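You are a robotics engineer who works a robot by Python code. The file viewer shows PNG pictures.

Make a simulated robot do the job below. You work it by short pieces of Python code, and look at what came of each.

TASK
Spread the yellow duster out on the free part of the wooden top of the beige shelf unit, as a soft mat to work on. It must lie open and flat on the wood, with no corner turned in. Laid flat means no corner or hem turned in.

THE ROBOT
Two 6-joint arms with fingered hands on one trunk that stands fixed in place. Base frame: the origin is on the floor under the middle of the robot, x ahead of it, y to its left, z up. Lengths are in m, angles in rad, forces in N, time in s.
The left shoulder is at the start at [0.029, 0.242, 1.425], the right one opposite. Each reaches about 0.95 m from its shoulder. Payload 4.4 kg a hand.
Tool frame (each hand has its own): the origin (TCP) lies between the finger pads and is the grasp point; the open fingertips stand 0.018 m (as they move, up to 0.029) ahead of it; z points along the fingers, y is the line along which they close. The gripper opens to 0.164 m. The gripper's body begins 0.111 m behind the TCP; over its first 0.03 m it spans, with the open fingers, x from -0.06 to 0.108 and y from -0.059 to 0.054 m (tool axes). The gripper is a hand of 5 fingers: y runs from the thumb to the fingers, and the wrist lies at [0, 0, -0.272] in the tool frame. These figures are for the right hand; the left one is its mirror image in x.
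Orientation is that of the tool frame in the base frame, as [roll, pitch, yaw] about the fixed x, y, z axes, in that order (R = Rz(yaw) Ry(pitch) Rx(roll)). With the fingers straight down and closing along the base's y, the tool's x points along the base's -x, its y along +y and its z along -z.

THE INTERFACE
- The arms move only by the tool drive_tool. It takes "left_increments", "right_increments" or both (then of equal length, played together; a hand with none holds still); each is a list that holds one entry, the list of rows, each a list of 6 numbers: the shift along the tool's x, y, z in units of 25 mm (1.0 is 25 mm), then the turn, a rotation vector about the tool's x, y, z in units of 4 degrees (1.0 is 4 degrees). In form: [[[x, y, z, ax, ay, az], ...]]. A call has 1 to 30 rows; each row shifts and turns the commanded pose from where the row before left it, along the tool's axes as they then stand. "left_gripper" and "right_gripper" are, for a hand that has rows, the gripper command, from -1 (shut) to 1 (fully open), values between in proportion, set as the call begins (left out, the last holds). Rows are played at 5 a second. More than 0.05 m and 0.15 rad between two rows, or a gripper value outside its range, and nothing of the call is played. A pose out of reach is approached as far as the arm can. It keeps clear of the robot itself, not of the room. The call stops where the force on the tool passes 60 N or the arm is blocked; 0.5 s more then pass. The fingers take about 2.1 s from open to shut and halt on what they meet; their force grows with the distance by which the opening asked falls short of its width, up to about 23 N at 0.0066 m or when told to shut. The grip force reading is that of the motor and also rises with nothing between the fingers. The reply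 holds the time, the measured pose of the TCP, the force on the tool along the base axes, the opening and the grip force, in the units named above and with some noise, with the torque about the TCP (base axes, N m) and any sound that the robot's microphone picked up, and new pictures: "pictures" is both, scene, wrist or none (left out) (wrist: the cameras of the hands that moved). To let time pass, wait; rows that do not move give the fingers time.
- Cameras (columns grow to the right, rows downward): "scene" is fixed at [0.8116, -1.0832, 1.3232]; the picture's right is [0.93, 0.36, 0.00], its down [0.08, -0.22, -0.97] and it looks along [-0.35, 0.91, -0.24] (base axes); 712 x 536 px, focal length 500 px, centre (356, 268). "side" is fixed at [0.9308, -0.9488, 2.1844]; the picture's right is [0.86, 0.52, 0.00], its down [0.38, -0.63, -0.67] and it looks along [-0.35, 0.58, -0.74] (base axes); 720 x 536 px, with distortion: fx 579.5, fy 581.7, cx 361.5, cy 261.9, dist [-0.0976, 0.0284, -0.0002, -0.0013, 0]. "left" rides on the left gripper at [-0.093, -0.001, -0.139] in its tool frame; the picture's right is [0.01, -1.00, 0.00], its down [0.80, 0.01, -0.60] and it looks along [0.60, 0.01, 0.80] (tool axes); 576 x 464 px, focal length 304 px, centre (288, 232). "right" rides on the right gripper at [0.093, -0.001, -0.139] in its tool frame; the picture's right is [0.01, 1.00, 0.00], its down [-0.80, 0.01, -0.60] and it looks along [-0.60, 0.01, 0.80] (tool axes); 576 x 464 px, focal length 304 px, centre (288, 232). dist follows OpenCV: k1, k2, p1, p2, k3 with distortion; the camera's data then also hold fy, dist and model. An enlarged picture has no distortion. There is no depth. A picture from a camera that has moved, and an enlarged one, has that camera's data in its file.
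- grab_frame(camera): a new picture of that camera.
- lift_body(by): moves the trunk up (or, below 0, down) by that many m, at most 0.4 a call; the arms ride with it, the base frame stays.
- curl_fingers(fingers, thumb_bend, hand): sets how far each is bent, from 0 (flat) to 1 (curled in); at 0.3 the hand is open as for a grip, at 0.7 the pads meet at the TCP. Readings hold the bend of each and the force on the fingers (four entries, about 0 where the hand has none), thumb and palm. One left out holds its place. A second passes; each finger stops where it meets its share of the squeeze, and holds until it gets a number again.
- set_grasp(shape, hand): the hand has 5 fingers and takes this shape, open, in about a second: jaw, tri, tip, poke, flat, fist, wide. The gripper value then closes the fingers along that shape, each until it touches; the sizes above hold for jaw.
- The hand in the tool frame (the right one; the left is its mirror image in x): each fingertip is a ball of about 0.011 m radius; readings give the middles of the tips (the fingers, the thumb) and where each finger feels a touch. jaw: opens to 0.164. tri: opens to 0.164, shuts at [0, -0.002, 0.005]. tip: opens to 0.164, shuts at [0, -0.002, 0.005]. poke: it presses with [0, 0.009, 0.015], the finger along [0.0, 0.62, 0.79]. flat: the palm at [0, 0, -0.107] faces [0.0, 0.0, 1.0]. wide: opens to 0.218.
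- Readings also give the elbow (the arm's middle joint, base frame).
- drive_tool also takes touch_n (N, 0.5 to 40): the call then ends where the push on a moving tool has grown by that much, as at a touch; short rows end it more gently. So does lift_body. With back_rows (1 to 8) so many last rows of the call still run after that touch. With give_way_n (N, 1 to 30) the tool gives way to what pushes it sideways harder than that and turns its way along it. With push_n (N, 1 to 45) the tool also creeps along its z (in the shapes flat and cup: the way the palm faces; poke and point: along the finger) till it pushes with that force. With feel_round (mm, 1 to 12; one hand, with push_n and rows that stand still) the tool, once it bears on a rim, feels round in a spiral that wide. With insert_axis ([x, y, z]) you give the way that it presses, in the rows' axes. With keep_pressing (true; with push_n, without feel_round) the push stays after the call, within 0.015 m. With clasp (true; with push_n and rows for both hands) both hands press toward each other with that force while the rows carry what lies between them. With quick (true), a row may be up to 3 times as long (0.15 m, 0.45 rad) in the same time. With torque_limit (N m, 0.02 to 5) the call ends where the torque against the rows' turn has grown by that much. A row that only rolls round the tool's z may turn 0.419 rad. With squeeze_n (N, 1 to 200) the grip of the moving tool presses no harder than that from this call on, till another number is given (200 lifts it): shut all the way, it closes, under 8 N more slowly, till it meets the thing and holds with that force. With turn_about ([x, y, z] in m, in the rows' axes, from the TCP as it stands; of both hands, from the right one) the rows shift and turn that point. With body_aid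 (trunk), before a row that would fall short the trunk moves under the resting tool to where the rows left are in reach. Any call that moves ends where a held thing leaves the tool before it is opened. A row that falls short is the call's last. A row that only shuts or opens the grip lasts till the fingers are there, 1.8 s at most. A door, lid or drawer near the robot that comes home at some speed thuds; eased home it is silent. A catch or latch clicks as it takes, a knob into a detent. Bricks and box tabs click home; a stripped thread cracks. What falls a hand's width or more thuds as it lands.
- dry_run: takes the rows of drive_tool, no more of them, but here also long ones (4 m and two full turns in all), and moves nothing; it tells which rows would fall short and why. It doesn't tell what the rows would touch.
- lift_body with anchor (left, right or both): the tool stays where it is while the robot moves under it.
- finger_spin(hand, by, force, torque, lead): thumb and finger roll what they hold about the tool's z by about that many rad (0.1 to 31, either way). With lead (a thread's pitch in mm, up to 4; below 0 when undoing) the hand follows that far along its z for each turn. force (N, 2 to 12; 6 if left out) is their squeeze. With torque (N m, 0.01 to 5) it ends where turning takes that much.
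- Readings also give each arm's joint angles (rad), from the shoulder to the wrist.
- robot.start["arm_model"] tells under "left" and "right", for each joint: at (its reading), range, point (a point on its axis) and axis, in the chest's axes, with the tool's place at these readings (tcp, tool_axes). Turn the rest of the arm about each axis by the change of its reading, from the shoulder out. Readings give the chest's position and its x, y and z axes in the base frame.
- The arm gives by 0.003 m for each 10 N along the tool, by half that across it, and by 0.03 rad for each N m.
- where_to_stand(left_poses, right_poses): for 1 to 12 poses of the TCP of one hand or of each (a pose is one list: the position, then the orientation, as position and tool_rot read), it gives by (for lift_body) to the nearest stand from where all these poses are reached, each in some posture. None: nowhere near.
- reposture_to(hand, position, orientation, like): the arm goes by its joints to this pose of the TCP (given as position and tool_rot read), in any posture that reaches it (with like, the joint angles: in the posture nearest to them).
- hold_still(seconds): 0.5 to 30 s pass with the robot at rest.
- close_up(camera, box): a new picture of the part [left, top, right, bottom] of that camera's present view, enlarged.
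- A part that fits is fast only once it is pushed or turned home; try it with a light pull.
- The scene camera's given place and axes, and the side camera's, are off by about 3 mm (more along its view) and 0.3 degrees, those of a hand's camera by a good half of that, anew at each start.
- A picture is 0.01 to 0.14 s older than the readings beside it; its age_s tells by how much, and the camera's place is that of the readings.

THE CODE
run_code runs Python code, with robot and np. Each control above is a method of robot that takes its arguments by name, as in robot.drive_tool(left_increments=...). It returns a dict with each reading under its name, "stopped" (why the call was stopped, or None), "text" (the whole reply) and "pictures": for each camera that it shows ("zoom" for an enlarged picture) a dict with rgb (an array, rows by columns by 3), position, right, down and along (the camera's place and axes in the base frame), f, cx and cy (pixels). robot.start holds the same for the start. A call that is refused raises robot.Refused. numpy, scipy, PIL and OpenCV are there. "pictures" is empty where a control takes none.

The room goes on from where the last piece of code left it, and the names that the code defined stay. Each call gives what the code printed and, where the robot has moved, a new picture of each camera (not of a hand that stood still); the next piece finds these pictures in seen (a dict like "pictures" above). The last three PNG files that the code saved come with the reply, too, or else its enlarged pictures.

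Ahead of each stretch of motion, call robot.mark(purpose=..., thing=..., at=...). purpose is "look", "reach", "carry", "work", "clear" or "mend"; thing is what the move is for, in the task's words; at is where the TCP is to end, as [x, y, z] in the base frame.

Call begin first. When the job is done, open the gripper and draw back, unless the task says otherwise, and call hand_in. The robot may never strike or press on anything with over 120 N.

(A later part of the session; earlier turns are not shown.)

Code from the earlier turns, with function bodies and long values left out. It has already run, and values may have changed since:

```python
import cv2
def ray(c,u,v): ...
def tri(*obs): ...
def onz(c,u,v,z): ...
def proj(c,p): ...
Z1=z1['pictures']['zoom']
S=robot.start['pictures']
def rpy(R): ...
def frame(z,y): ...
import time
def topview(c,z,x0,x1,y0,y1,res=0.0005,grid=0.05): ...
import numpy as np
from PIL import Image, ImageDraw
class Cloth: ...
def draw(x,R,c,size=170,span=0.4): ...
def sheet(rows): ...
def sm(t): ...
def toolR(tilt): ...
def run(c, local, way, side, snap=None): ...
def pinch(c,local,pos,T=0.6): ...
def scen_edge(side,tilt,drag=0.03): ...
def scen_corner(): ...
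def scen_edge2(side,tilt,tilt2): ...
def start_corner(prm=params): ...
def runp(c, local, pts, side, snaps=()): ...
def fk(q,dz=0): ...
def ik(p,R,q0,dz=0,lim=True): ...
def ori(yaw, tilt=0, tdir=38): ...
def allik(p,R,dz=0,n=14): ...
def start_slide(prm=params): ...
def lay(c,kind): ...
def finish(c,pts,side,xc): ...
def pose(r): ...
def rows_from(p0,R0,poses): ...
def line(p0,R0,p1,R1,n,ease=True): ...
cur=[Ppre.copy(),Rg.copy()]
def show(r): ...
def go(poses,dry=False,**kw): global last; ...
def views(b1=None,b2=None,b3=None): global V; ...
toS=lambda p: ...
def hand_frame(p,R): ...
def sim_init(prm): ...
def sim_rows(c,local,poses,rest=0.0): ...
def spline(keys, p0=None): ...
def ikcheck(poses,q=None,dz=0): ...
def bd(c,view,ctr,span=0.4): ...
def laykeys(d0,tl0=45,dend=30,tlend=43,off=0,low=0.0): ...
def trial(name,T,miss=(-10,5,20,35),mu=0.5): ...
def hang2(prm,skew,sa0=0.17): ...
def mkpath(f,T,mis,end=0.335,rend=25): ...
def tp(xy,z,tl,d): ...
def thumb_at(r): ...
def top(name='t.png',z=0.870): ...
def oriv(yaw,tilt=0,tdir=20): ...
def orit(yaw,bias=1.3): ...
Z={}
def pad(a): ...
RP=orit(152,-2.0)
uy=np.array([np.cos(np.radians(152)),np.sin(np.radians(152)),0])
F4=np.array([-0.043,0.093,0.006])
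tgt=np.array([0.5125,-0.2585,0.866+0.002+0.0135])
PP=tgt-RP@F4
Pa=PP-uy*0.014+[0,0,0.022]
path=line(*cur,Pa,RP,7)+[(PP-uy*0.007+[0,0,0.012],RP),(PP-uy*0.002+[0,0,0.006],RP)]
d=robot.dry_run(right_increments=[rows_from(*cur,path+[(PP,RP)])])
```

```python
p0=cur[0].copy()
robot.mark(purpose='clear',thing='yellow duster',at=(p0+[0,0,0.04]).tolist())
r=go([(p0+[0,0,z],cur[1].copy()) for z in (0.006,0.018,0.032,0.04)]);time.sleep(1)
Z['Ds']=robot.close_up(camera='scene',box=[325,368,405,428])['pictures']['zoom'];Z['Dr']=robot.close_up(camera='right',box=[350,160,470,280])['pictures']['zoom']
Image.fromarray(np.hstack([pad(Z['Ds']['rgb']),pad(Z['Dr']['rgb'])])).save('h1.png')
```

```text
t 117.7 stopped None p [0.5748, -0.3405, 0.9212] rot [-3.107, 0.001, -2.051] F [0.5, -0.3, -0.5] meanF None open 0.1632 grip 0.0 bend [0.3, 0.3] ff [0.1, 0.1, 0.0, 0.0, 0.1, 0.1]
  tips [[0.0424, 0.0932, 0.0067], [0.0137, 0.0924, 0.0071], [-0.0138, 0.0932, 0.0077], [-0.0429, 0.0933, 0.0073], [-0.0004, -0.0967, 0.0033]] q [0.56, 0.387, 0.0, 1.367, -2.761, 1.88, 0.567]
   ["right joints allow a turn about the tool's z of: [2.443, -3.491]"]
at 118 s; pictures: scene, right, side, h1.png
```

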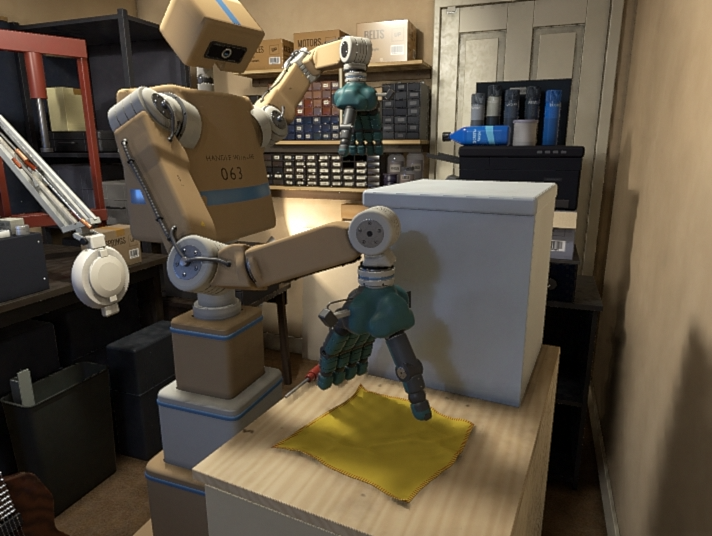

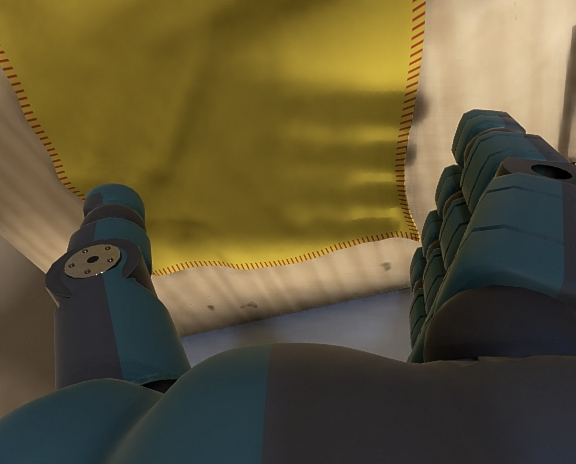

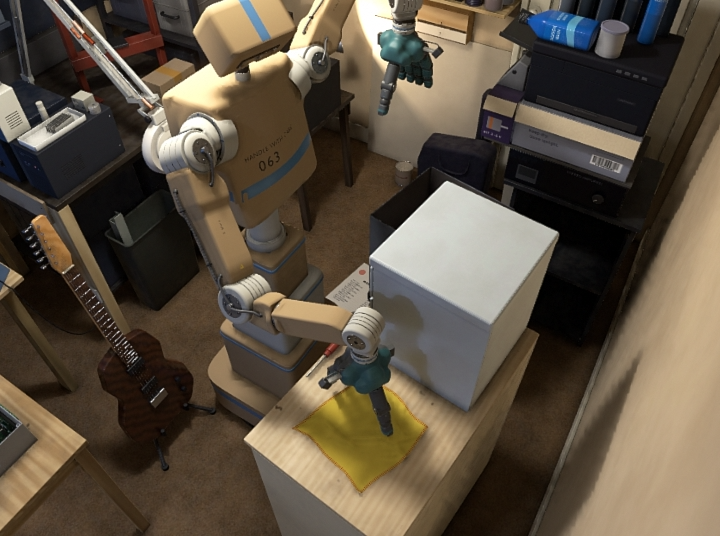

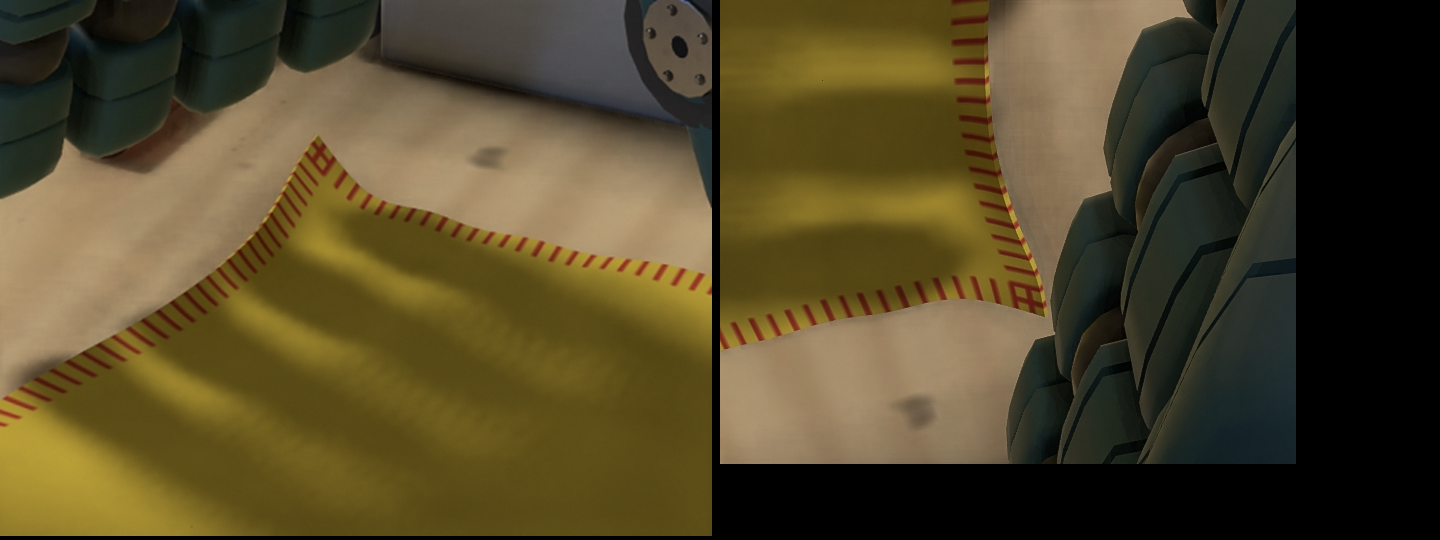

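```python
RQ=orit(122,3.0);ub=np.array([np.cos(np.radians(-78)),np.sin(np.radians(-78)),0])
T0=np.array([0,-0.097,0.003]);tgt=np.array([0.6765,-0.5385,0.866+0.002+0.0145]);PQ=tgt-RQ@T0;print(PQ)
Pa=PQ-ub*0.016+[0,0,0.024]
path=line(*cur,Pa,RQ,7)+[(PQ-ub*0.008+[0,0,0.013],RQ),(PQ-ub*0.002+[0,0,0.006],RQ)]
ikcheck(path,dz=-0.05)
d=robot.dry_run(right_increments=[rows_from(*cur,path+[(PQ,RQ)])]);print(d['text'])
if 'every row is in reach' in d['text']:
    robot.mark(purpose='work',thing='yellow duster, far right tip',at=PQ.tolist())
    r=go(path)
    r=go([(PQ+[0,0,0.004-0.001*k],RQ) for k in range(1,10)],touch_n=3.0)
    r=go([(cur[0].copy(),cur[1].copy())]*8,push_n=6.0)
    print(thumb_at(r))
    views(None,[350,452,450,527],[318,445,408,513])
```

```text
[ 0.6253 -0.4565  0.8906]
max err 0.0 min [ 0.59  0.4   0.    0.54 -2.75  1.54  0.59] max [ 0.88  0.54  0.    1.29 -2.65  1.85  0.84] max step 0.11
every row is in reach
right fingertips at the last pose, as now bent (base frame): [[0.54, -0.4, 0.89], [0.565, -0.385, 0.89], [0.589, -0.37, 0.89], [0.614, -0.355, 0.89], [0.677, -0.538, 0.884]]
t 120.1 stopped None p [0.6299, -0.4564, 0.8961] rot [3.084, -0.003, -2.589] F [0.5, 0.8, 0.2] meanF None open 0.1632 grip 0.0 bend [0.3, 0.3] ff [0.0, 0.0, 0.0, 0.0, 0.1, 0.1]
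  tips [[0.0424, 0.0932, 0.0067], [0.0137, 0.0924, 0.0071], [-0.0138, 0.0932, 0.0077], [-0.0429, 0.0933, 0.0073], [-0.0004, -0.0967, 0.0033]] q [0.867, 0.548, 0.0, 0.576, -2.648, 1.559, 0.785]
   ["right joints allow a turn about the tool's z of: [2.094, -3.665]"]
t 122.5 stopped stopped in row 9 (right hand): the force on the tool changed by as much as was asked; the commanded pose now lies on the row's line, as far along as the tool got p [0.6243, -0.4552, 0.8886] rot [3.103, 0.003, -2.58] F [0.3, 1.2, 1.9] meanF None open 0.1641 grip 0.0 bend [0.3, 0.3] ff [0.1, 0.0, 0.0, 0.0, 0.0, 0.0]
  tips [[0.0424, 0.0932, 0.0067], [0.0137, 0.0924, 0.0071], [-0.0138, 0.0932, 0.0077], [-0.0429, 0.0933, 0.0073], [-0.0001, -0.0967, 0.0029]] q [0.82, 0.543, 0.0, 0.649, -2.651, 1.562, 0.798]
   ["right joints allow a turn about the tool's z of: [2.094, -3.665]", "stopped in row 9 (right hand): the force on the tool changed by as much as was asked; the commanded pose now lies on the row's line, as far along as the tool got"]
t 124.5 stopped None p [0.6247, -0.4565, 0.8861] rot [3.113, 0.004, -2.582] F [-0.9, -0.9, 6.2] meanF [-0.03, 0.11, 4.75] open 0.1637 grip 0.0 bend [0.3, 0.3] ff [0.0, 0.0, 0.0, 0.0, 0.5, 0.0]
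  tips [[0.0424, 0.0932, 0.0067], [0.0137, 0.0924, 0.0071], [-0.0138, 0.0932, 0.0077], [-0.0429, 0.0933, 0.0073], [-0.0001, -0.0967, 0.0029]] q [0.819, 0.541, 0.0, 0.646, -2.658, 1.552, 0.799]
   ["right joints allow a turn about the tool's z of: [2.094, -3.665]"]
[ 0.6761 -0.5383  0.8804]
at 125 s; pictures: scene, right, side, h2.png, h3.png
```

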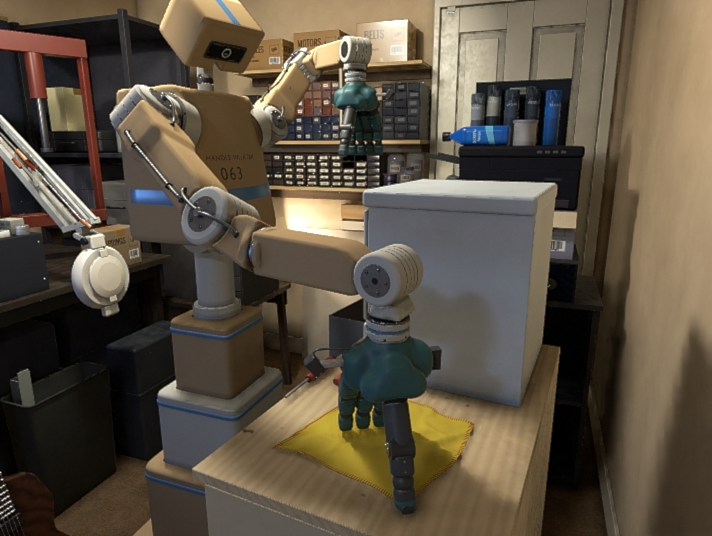

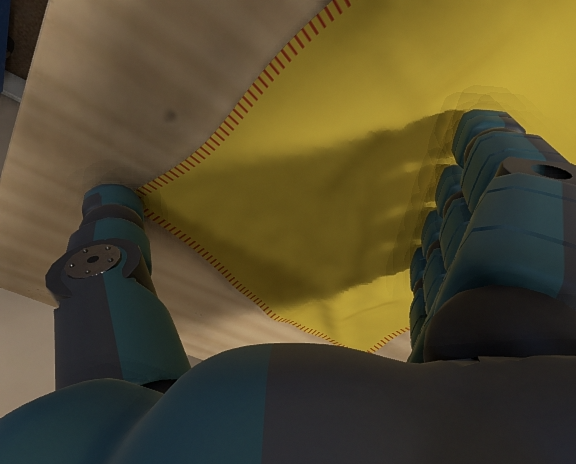

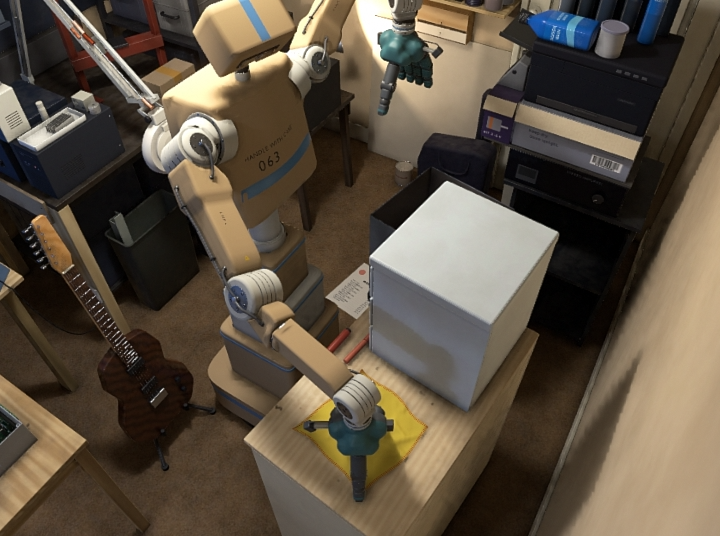

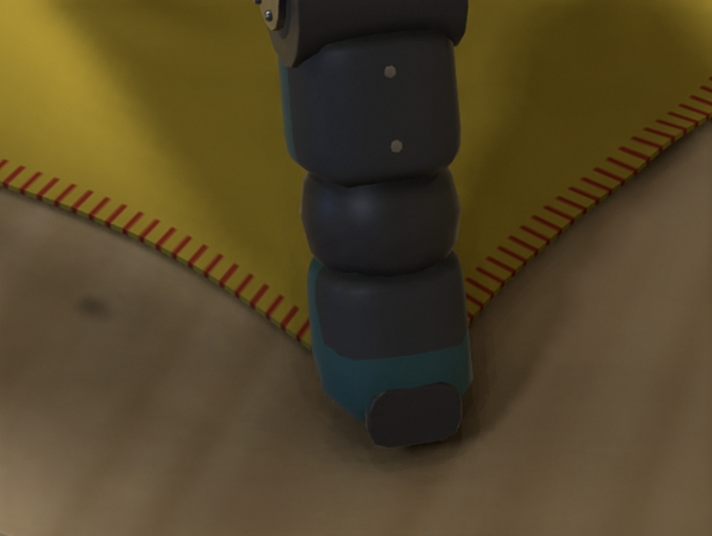

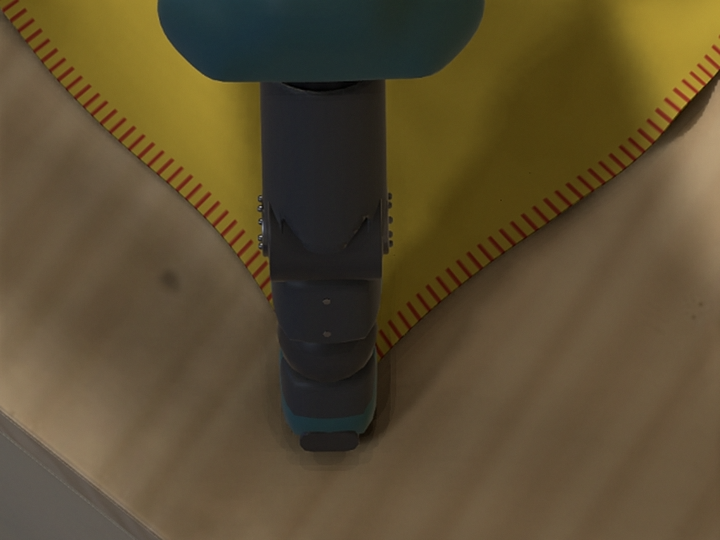

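```python
p0=cur[0].copy();Pu=np.array([0.47,-0.41,1.09])
path=[(p0+[0,0,0.007],cur[1].copy()),(p0+[0,0,0.024],cur[1].copy())]+[(np.r_[p0[:2]+(Pu[:2]-p0[:2])*b,p0[2]+z],ori(122+10*b,24*b,12)) for b,z in [(0.05,0.05),(0.17,0.082),(0.35,0.115),(0.55,0.147),(0.75,0.175),(0.92,0.196),(1,0.204)]]
ikcheck(path,dz=-0.05)
d=robot.dry_run(right_increments=[rows_from(*cur,path)]);print(d['text'])
if 'every row is in reach' in d['text']:
    robot.mark(purpose='clear',thing='yellow duster',at=path[-1][0].tolist())
    r=go(path);time.sleep(1)
    views(None,[260,360,490,533],None);top()
    Z['Bs']=robot.close_up(camera='scene',box=[360,462,440,522])['pictures']['zoom'];Z['Bd']=robot.close_up(camera='side',box=[328,455,398,508])['pictures']['zoom']
    Image.fromarray(np.hstack([pad(Z['Bs']['rgb']),pad(Z['Bd']['rgb'])])).save('h1.png')
```

```text
max err 0.0 min [ 0.11  0.54  0.    0.6  -2.67  1.44  0.79] max [ 0.85  1.24  0.    2.11 -1.95  1.83  1.39] max step 0.28
every row is in reach
right fingertips at the last pose, as now bent (base frame): [[0.385, -0.369, 1.053], [0.405, -0.35, 1.063], [0.423, -0.332, 1.073], [0.443, -0.313, 1.083], [0.532, -0.485, 1.106]]
t 127.4 stopped None p [0.4687, -0.4095, 1.0909] rot [-2.949, 0.364, -2.377] F [-0.6, -0.1, 0.1] meanF None open 0.164 grip 0.0 bend [0.3, 0.23] ff [0.0, 0.0, 0.1, 0.1, 0.1, 0.1]
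  tips [[0.0424, 0.0932, 0.0067], [0.0137, 0.0924, 0.0071], [-0.0138, 0.0932, 0.0077], [-0.0429, 0.0933, 0.0073], [-0.0004, -0.0963, 0.0042]] q [0.098, 1.288, 0.0, 2.105, -1.887, 1.395, 1.393]
   ["right joints allow a turn about the tool's z of: [1.571, -4.363]"]
at 127 s; pictures: scene, right, side, h2.png, t.png, h1.png
```

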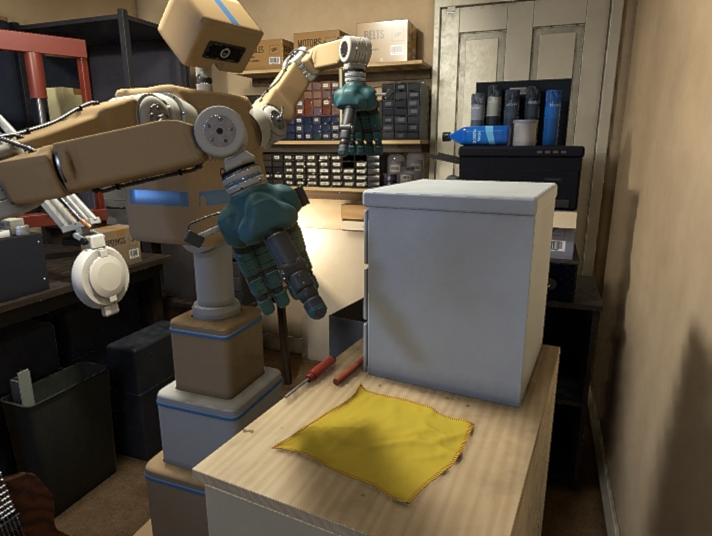

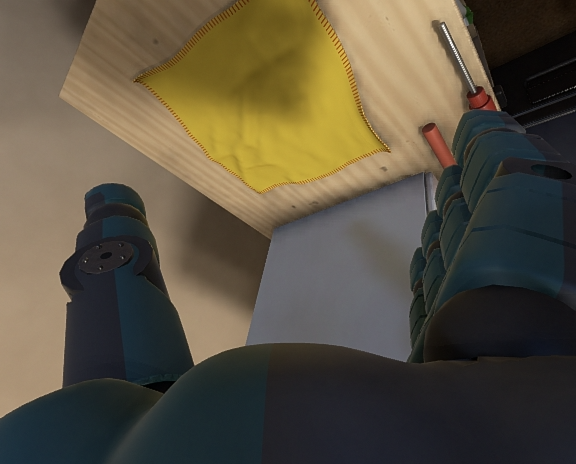

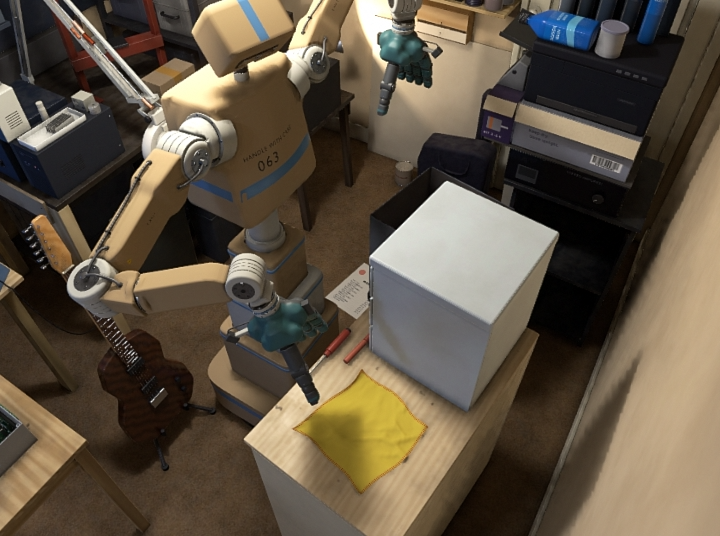

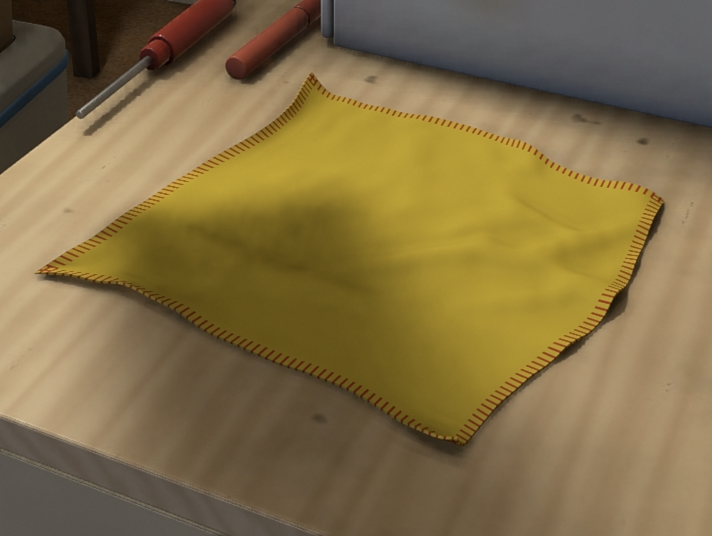

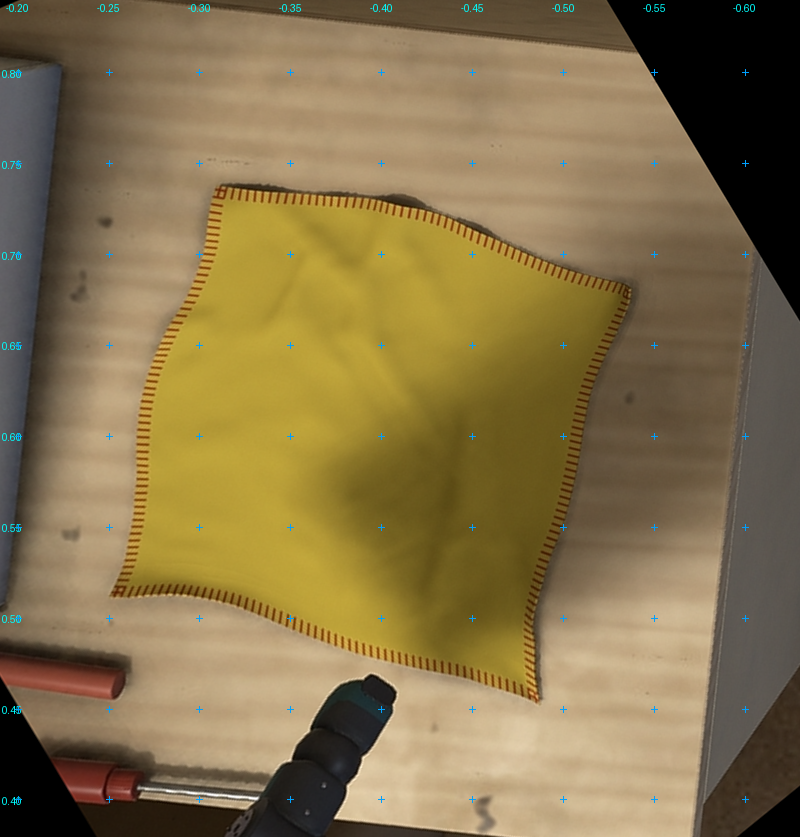

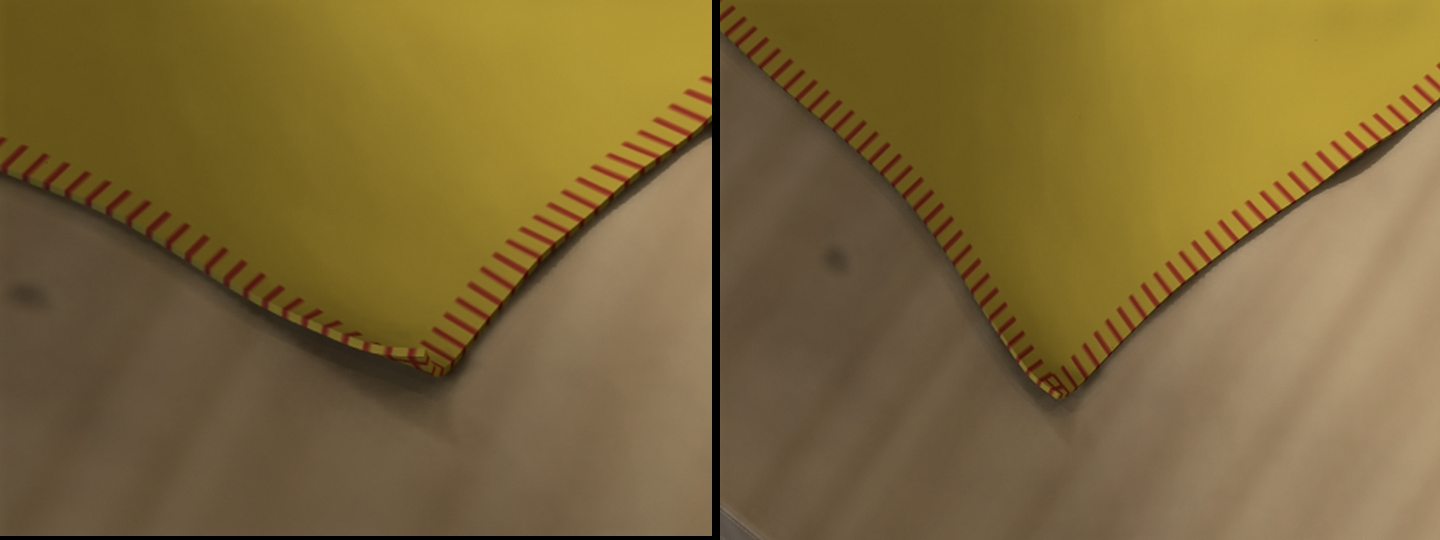

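```python
def area(c,z,box):
    im=np.array(topview(c,z,*box,res=0.0005,grid=5.0)).astype(int);hsv=cv2.cvtColor(im.astype(np.uint8),cv2.COLOR_RGB2HSV)
    m=((hsv[...,1]>150)&(hsv[...,0]<35)&(hsv[...,2]>60)).astype(np.uint8);m=cv2.morphologyEx(m,cv2.MORPH_CLOSE,np.ones((5,5),np.uint8))
    n,l,s,_=cv2.connectedComponentsWithStats(m);return s[1:,4].max()*0.0005**2
a=robot.close_up(camera='side',box=[262,345,462,525])['pictures']['zoom']
print('area start',area(Z1,1.2445,(0.5,0.84,-0.21,0.11)),'now',area(a,0.868,(0.43,0.77,-0.57,-0.235)))
print('B tip',tri((Z['Bs'],425,350),(Z['Bd'],1060-720,398)))
s0=S['side']['rgb'].astype(int);s1=robot.grab_frame(camera='side')['pictures']['side']['rgb'].astype(int)
Image.fromarray(np.clip(np.abs(s1-s0)*3,0,255).astype(np.uint8)).save('diff.png')
```

```text
area start 0.056575 now 0.05521875
B tip (array([ 0.6797, -0.5387,  0.8767]), [0.0035, 0.0035])
at 127 s; pictures: diff.png
```

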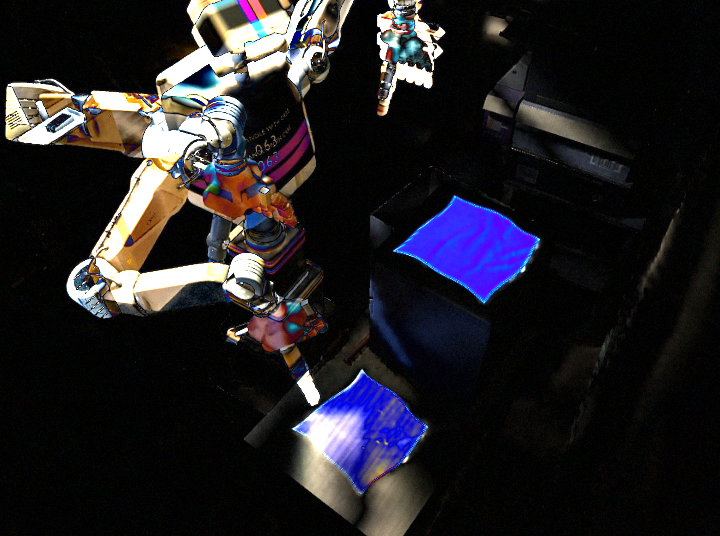

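Request:
hand_in()

```text
Handed in.
```

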